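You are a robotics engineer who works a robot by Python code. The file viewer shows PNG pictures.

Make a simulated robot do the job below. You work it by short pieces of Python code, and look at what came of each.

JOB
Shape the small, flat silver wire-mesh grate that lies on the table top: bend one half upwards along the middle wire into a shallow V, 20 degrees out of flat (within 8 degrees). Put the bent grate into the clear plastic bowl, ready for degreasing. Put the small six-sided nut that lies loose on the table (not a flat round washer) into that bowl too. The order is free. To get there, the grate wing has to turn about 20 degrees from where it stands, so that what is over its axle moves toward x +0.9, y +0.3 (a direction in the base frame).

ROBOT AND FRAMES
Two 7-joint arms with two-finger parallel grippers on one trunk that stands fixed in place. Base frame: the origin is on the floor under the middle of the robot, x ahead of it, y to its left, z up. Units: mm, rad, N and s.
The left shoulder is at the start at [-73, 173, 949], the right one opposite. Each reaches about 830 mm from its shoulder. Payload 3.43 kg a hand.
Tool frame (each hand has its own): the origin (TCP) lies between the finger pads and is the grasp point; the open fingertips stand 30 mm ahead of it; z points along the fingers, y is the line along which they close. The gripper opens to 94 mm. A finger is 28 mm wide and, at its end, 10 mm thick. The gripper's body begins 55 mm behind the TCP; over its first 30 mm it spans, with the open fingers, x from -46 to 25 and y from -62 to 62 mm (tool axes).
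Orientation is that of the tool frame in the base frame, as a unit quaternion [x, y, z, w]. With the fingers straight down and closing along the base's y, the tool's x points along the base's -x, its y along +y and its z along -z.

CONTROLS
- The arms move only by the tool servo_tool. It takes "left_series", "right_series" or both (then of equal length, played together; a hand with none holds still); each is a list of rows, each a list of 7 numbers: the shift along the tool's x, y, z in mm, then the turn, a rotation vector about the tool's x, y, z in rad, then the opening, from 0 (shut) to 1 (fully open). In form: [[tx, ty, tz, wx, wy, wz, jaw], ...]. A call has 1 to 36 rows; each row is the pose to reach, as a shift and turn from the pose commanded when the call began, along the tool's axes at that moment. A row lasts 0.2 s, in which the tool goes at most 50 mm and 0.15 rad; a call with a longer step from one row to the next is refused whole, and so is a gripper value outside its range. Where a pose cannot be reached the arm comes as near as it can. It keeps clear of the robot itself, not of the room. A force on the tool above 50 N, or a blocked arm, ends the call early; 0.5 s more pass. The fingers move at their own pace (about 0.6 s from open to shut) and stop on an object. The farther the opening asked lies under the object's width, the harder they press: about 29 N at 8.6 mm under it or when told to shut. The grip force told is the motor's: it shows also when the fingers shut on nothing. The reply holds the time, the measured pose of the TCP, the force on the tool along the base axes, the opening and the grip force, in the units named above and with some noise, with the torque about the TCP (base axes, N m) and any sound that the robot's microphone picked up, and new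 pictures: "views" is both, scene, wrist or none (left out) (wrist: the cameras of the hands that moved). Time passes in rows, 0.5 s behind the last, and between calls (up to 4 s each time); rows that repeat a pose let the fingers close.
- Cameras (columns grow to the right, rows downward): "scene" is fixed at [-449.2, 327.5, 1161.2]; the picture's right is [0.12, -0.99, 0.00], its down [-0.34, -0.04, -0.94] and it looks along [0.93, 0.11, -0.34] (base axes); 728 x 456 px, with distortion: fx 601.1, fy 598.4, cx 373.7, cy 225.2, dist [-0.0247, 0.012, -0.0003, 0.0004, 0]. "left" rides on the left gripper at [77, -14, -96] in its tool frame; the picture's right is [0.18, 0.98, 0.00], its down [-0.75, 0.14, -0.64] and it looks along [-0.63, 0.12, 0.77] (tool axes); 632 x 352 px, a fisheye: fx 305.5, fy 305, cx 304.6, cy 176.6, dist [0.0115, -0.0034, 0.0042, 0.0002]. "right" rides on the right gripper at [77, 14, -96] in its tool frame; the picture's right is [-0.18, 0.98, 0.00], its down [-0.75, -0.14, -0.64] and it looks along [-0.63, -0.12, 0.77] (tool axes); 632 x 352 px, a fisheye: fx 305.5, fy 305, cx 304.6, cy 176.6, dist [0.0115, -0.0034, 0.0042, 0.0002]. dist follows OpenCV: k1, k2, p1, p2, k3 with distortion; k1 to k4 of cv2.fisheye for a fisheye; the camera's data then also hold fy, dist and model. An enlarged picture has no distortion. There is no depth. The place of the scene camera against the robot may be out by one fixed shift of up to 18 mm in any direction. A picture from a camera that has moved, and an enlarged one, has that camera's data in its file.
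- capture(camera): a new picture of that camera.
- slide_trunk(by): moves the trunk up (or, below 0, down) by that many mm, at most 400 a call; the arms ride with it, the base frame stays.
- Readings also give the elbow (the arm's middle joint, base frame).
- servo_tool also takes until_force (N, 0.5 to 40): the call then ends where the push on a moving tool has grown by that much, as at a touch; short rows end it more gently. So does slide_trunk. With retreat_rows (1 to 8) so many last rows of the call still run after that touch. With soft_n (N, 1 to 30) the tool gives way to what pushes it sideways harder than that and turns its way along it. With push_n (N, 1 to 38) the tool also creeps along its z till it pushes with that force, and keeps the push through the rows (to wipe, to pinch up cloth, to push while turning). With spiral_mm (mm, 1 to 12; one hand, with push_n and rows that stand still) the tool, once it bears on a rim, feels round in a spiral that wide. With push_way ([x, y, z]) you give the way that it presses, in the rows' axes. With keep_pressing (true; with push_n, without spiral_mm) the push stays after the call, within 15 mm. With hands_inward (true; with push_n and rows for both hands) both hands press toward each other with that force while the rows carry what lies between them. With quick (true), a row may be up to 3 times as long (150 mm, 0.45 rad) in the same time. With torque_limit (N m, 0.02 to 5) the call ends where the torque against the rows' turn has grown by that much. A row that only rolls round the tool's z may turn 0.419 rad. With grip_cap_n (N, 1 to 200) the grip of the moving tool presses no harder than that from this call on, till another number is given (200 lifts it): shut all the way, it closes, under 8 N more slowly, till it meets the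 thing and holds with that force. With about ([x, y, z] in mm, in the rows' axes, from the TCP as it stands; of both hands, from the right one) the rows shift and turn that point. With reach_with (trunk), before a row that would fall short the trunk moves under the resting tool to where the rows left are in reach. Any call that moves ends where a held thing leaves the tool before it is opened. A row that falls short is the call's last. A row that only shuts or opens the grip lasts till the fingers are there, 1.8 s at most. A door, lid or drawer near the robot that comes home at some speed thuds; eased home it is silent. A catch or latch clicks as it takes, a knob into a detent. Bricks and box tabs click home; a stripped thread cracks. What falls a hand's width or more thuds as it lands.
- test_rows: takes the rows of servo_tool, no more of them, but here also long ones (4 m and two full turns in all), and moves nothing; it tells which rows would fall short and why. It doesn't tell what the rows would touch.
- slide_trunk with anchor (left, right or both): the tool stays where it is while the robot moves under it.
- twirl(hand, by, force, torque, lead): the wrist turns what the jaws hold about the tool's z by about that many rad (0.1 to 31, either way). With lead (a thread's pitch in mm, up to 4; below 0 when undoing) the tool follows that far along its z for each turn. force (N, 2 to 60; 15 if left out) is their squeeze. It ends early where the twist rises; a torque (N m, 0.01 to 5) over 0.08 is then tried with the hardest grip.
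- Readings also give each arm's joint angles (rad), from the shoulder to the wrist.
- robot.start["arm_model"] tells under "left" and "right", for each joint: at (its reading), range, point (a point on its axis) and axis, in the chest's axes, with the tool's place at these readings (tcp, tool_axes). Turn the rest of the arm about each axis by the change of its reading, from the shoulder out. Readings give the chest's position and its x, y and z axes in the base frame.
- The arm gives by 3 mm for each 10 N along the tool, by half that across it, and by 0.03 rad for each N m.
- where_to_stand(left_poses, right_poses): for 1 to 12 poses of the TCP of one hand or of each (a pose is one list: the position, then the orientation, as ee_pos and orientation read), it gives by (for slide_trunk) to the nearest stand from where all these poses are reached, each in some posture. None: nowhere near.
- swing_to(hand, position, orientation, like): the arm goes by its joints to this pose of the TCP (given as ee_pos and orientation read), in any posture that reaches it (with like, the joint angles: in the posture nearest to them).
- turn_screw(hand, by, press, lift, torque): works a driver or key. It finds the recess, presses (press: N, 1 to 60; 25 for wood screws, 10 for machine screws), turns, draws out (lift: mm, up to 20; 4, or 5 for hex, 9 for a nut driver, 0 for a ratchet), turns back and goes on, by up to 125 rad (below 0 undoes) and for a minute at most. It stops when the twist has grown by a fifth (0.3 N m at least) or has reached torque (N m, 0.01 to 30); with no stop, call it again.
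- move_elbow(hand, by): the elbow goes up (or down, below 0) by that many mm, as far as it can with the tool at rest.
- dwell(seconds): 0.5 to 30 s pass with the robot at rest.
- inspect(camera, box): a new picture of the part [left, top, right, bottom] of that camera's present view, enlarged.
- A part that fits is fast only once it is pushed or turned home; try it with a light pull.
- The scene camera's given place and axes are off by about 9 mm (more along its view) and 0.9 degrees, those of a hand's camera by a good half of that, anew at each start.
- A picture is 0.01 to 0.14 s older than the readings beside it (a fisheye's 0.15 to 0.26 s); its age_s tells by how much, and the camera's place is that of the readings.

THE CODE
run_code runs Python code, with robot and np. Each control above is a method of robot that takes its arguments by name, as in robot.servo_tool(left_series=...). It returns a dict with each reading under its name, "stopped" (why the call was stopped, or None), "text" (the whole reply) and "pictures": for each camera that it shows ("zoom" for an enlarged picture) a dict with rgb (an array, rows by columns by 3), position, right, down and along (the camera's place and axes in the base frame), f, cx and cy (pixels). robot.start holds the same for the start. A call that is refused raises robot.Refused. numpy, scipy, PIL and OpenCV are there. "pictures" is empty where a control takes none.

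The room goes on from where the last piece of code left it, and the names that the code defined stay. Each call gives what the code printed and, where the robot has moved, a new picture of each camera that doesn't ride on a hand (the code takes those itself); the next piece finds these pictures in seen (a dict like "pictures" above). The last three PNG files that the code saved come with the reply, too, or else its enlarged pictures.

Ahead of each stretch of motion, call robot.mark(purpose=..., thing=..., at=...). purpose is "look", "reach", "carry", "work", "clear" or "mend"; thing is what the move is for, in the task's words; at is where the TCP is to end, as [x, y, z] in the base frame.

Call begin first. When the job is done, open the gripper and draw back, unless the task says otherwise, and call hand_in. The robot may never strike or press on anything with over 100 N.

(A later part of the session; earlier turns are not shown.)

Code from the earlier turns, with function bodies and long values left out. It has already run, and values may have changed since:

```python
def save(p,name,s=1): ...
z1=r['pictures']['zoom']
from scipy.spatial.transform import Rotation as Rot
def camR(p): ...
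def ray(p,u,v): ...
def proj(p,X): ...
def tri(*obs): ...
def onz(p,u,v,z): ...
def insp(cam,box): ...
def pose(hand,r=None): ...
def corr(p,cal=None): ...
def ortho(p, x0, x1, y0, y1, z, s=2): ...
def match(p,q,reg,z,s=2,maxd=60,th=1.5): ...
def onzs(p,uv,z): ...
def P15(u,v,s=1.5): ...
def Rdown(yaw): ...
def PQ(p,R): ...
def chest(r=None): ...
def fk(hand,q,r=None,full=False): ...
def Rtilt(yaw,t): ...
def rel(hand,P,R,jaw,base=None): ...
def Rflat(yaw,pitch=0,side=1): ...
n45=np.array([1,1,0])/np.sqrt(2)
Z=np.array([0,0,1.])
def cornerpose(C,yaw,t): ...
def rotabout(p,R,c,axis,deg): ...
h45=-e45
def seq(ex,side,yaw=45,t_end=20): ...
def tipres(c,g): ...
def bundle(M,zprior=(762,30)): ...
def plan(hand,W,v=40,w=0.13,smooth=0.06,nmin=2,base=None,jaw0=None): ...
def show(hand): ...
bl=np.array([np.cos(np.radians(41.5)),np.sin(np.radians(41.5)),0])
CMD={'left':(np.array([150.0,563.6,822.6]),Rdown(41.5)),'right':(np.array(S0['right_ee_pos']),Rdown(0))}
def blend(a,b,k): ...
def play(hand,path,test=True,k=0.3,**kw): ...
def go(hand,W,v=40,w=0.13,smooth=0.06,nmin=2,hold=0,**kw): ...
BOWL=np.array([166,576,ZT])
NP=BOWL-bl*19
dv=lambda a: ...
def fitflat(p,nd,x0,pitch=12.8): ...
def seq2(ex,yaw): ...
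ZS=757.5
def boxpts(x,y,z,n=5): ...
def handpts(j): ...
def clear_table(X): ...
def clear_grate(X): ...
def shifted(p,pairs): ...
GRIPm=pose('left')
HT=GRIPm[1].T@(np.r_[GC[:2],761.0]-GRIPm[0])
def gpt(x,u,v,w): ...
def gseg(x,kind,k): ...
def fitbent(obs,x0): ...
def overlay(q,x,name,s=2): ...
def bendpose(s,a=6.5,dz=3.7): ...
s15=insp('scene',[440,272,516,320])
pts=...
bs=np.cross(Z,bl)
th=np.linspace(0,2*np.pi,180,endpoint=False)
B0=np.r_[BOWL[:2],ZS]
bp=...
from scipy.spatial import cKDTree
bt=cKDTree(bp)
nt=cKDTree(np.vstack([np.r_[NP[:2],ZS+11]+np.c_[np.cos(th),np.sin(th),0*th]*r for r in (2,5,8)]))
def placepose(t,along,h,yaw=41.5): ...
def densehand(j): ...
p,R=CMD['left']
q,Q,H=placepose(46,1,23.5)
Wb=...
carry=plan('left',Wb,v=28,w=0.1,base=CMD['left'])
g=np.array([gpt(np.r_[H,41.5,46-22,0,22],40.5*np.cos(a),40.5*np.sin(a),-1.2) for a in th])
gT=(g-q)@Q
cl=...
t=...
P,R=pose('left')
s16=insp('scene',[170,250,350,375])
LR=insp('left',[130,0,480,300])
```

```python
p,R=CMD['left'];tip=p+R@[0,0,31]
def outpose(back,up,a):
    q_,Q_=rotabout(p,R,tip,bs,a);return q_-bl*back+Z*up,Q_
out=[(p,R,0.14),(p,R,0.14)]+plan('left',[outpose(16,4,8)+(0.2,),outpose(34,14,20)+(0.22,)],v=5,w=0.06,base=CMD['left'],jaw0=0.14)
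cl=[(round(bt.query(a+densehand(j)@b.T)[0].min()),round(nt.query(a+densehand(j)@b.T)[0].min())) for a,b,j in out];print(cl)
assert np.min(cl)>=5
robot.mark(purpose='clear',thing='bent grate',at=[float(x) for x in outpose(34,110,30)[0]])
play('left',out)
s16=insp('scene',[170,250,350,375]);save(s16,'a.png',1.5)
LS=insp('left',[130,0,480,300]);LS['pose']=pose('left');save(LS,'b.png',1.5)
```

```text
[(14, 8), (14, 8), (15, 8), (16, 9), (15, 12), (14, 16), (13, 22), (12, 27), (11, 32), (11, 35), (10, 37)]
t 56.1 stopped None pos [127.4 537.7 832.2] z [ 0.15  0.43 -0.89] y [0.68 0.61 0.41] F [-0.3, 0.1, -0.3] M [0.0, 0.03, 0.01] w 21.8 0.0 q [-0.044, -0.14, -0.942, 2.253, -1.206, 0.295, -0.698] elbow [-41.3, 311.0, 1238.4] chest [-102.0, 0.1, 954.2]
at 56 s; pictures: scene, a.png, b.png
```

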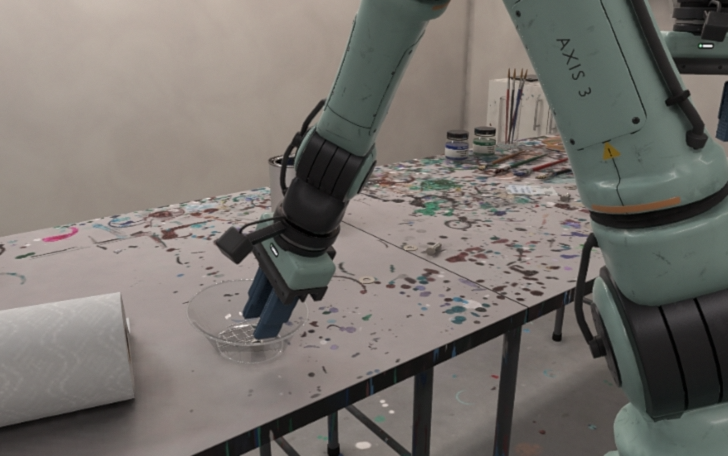

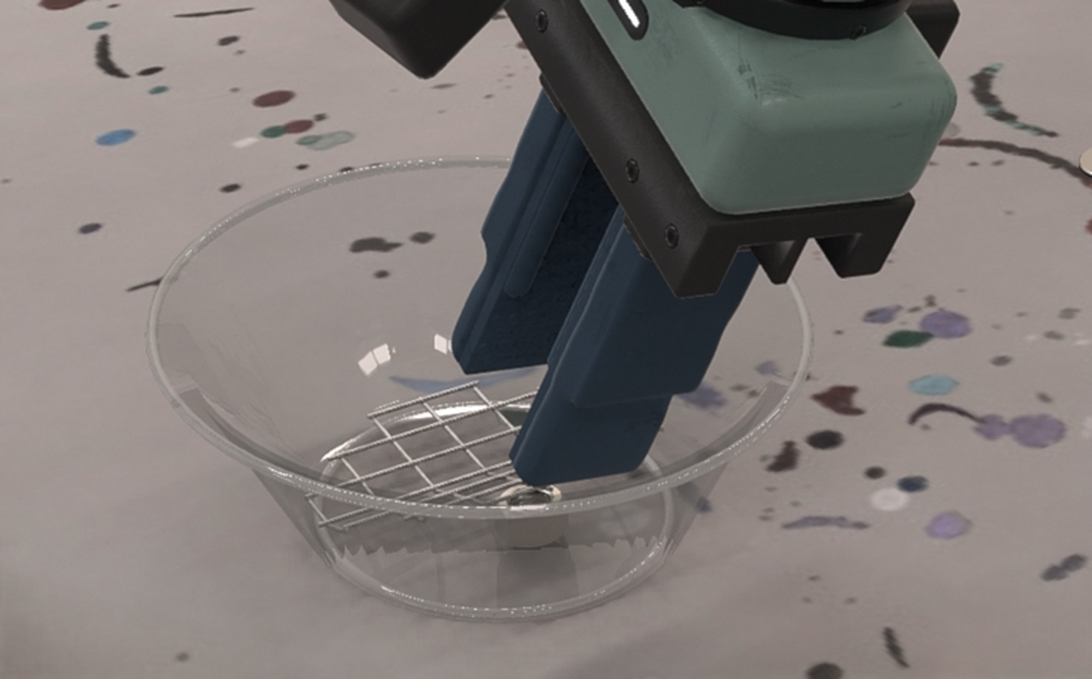

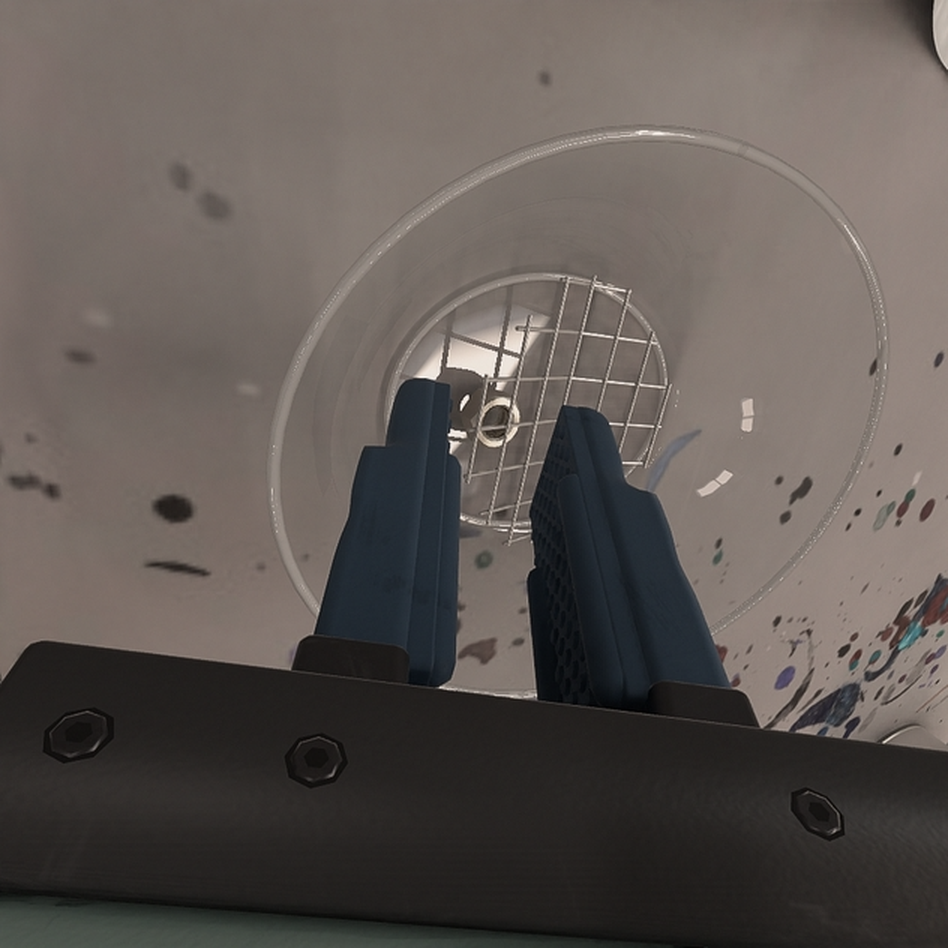

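```python
p,R=CMD['left'];Rend=Rflat(50,88,1)
up=plan('left',[(p+Z*50+bl*5,blend((p,R),(p,Rend),0.45)[1],0.3),(np.array([140,520,950.]),Rend,1.0)],v=25,w=0.09,base=CMD['left'])
cl=[round(bt.query(a+densehand(j)@b.T)[0].min()) for a,b,j in up];print(cl);assert min(cl)>=9
robot.mark(purpose='clear',thing='bent grate and bowl',at=[140.,520.,950.])
play('left',up)
s17=insp('scene',[210,315,290,368]);save(s17,'a.png',2)
uv=proj(corr(dict(robot.capture(camera='left')['pictures']['left'],cam='left')),B0+Z*12)[0]
LT=insp('left',[uv[0]-60,max(0,uv[1]-60),uv[0]+60,uv[1]+60]);save(LT,'b.png',1.5)
```

```text
[14, 21, 32, 46, 64, 87, 102, 110]
t 58.2 stopped None pos [139.5 519.8 952. ] z [ 0.02  0.03 -1.  ] y [0.65 0.76 0.03] F [0.6, 0.5, 0.3] M [0.01, -0.05, -0.01] w 94.1 0.0 q [-0.377, -0.332, -1.014, 1.758, -0.478, 1.189, -1.306] elbow [-95.5, 338.4, 1227.2] chest [-102.1, 0.1, 954.2]
at 58 s; pictures: scene, a.png, b.png
```

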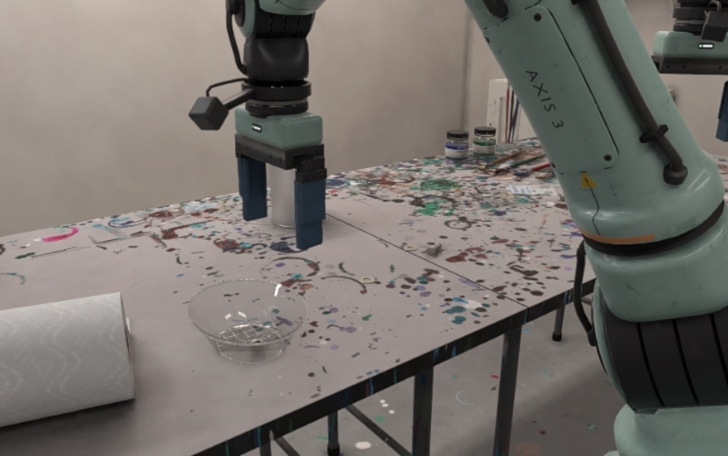

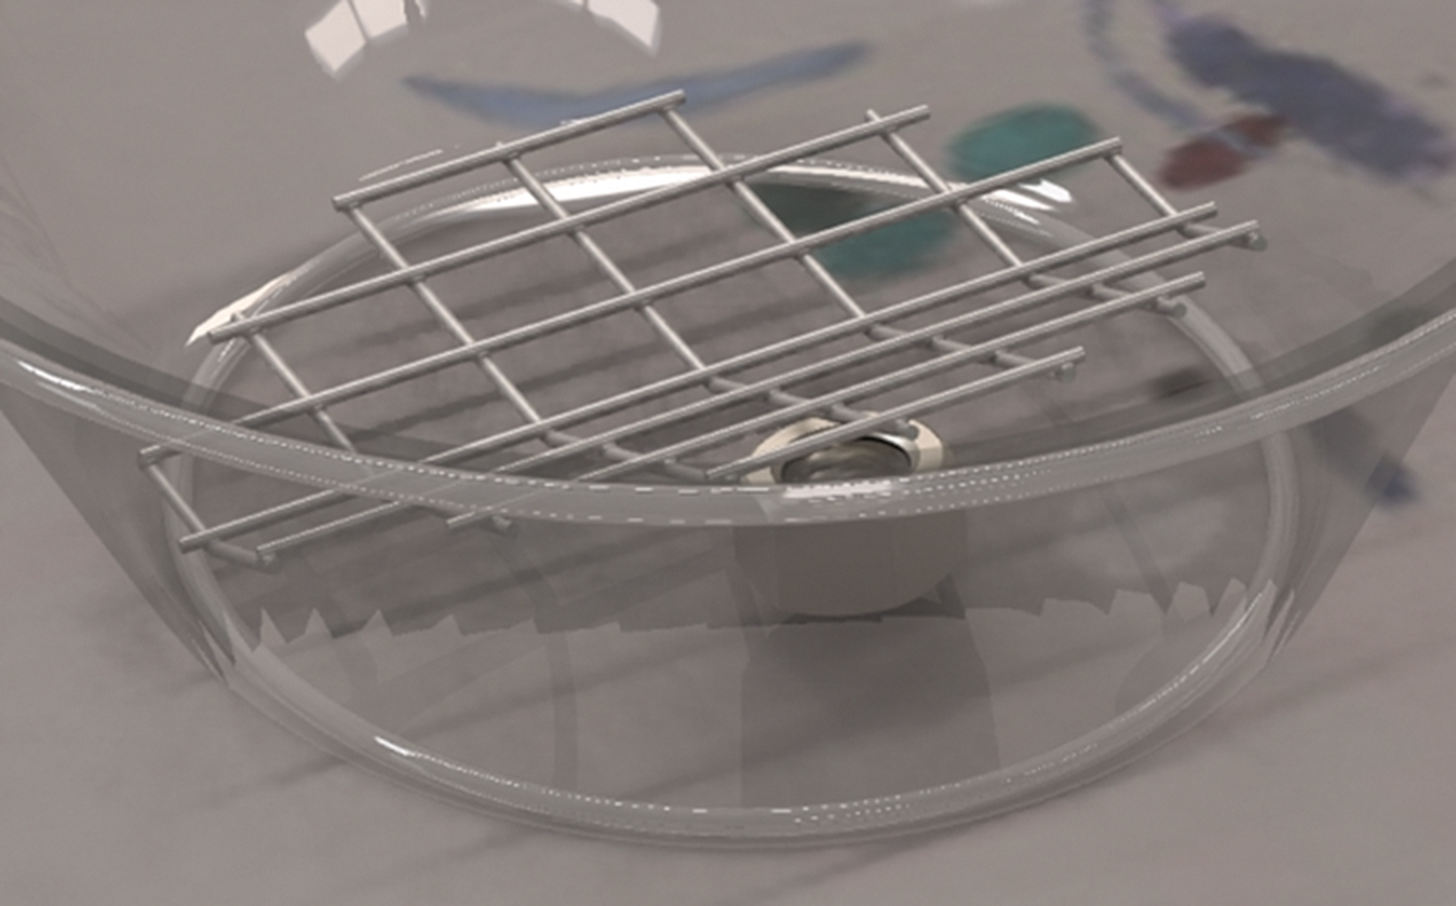

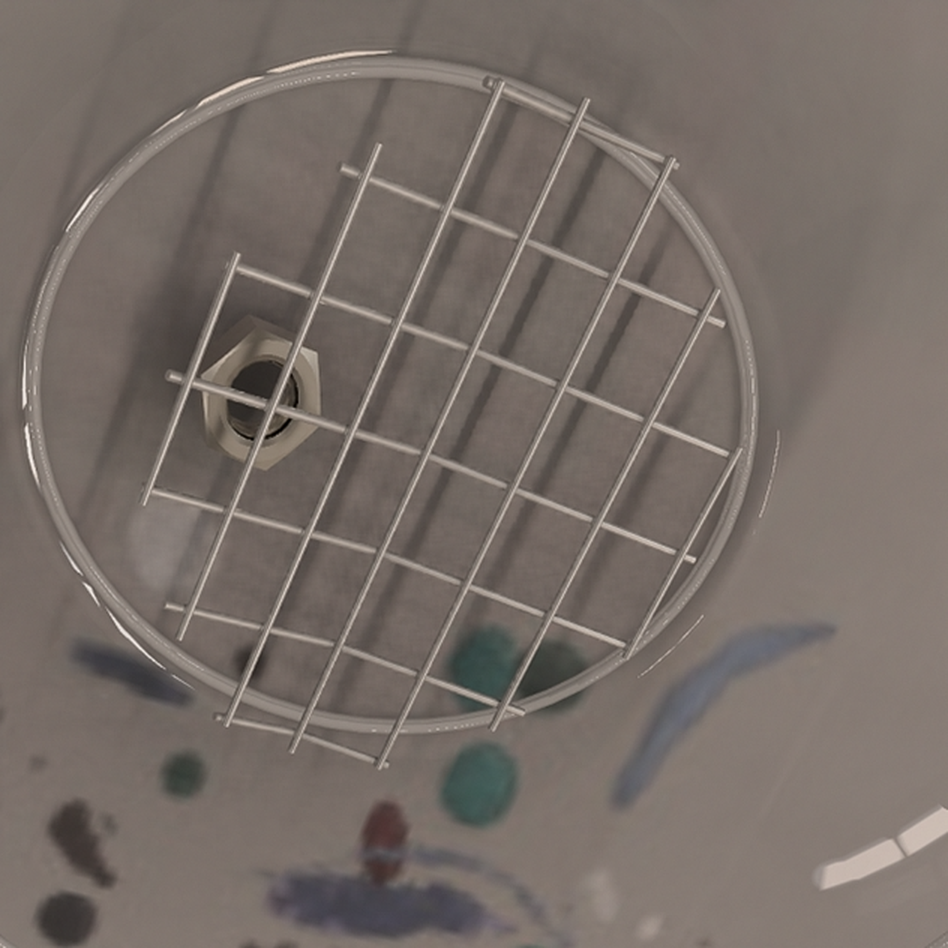

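```python
ptsS={('b',3):[(175,497)],('b',2):[(283,372)],('b',1):[(382,240),(445,315),(510,390)],('b',0):[(540,187),(605,261),(672,336)],('b',-1):[(697,137),(765,209),(835,283)],('b',-2):[(918,160),(990,232)],('b',-3):[(1143,182)],('w',0):[(738,387),(803,404),(865,420)],('w',-1):[(903,335),(1030,365)],('w',-2):[(1062,283),(1178,310)],('w',3):[(232,553)],
('t',3):[(420,177),(590,125)],('t',2):[(330,298),(650,198),(810,149)],('t',1):[(390,377),(720,271),(1030,173)],('t',0):[(240,526),(620,401),(950,294),(1100,245)],('t',-1):[(330,531),(680,417),(1020,304),(1180,250)],('t',-2):[(740,428),(1080,319)],('t',-3):[(800,445),(975,387)]}
ptsL={('t',3):[(712,503),(655,605)],('t',2):[(683,357),(575,568),(523,665)],('t',1):[(643,220),(538,435),(412,717)],('t',0):[(552,180),(450,402),(320,690)],('t',-1):[(473,148),(374,376),(250,675)],('t',-2):[(342,235),(250,457),(209,562)],('t',-3):[(211,322),(168,437)],
('b',2):[(570,261),(660,298)],('b',0):[(470,473),(640,538)],('b',-2):[(378,661),(460,690)],('w',2):[(405,191),(485,225)],('w',0):[(230,394),(388,443)],('w',-2):[(228,621),(305,640)]}
x0=np.r_[172,582,768,35,0,0,22]
fitbent([(corr(s17),2,ptsS)],x0);fitbent([(corr(LT),1.5,ptsL)],x0)
z1b=insp('scene',[170,200,470,380]);save(np.vstack([z1['rgb'],z1b['rgb']]),'a.png',1.2)
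```

```text
fit [162.72 574.93 767.02  41.27  -0.85  -1.21  22.37] sd [0.81 0.31 0.5  0.09 0.11 0.07 0.15] rms 0.5669335850869391
fit [167.38 574.92 767.61  41.44  -0.23  -1.65  20.72] sd [0.26 0.1  0.71 0.12 0.69 0.41 0.87] rms 1.0691796247309167
at 58 s; pictures: a.png
```

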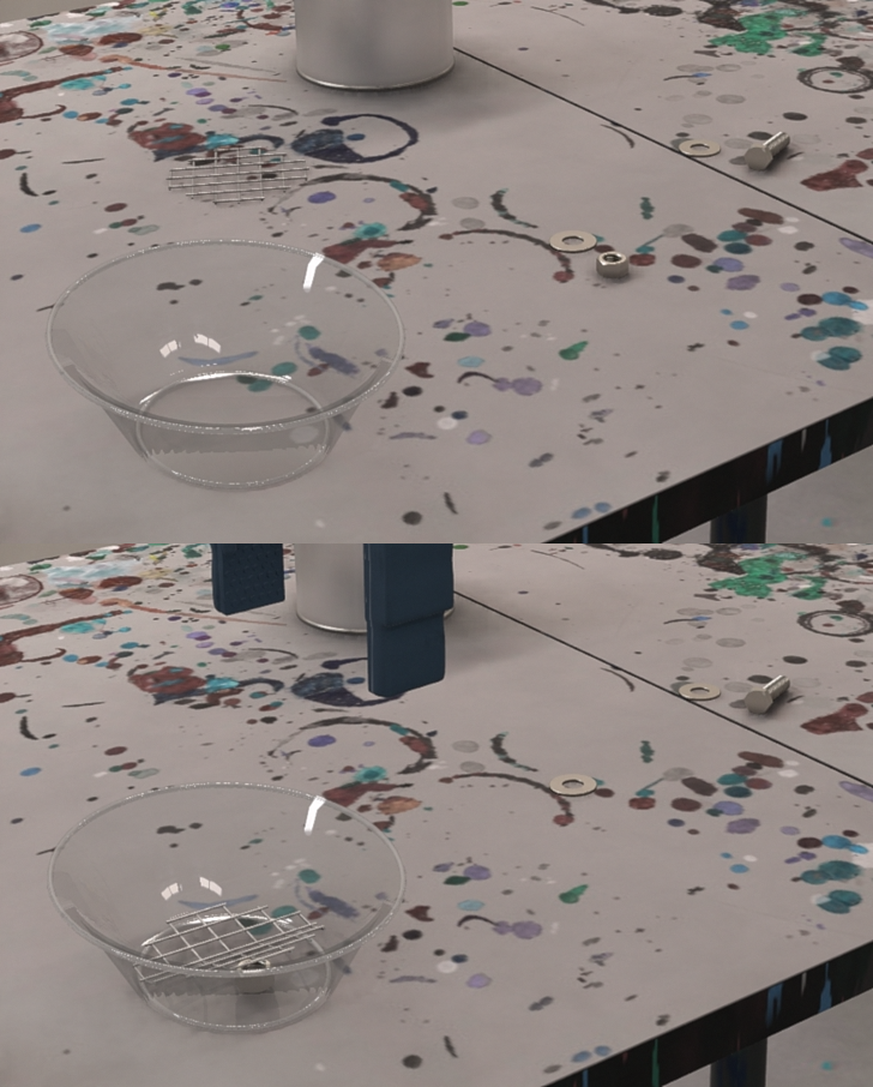

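Request:
hand_in()

```text
Handed in.
```

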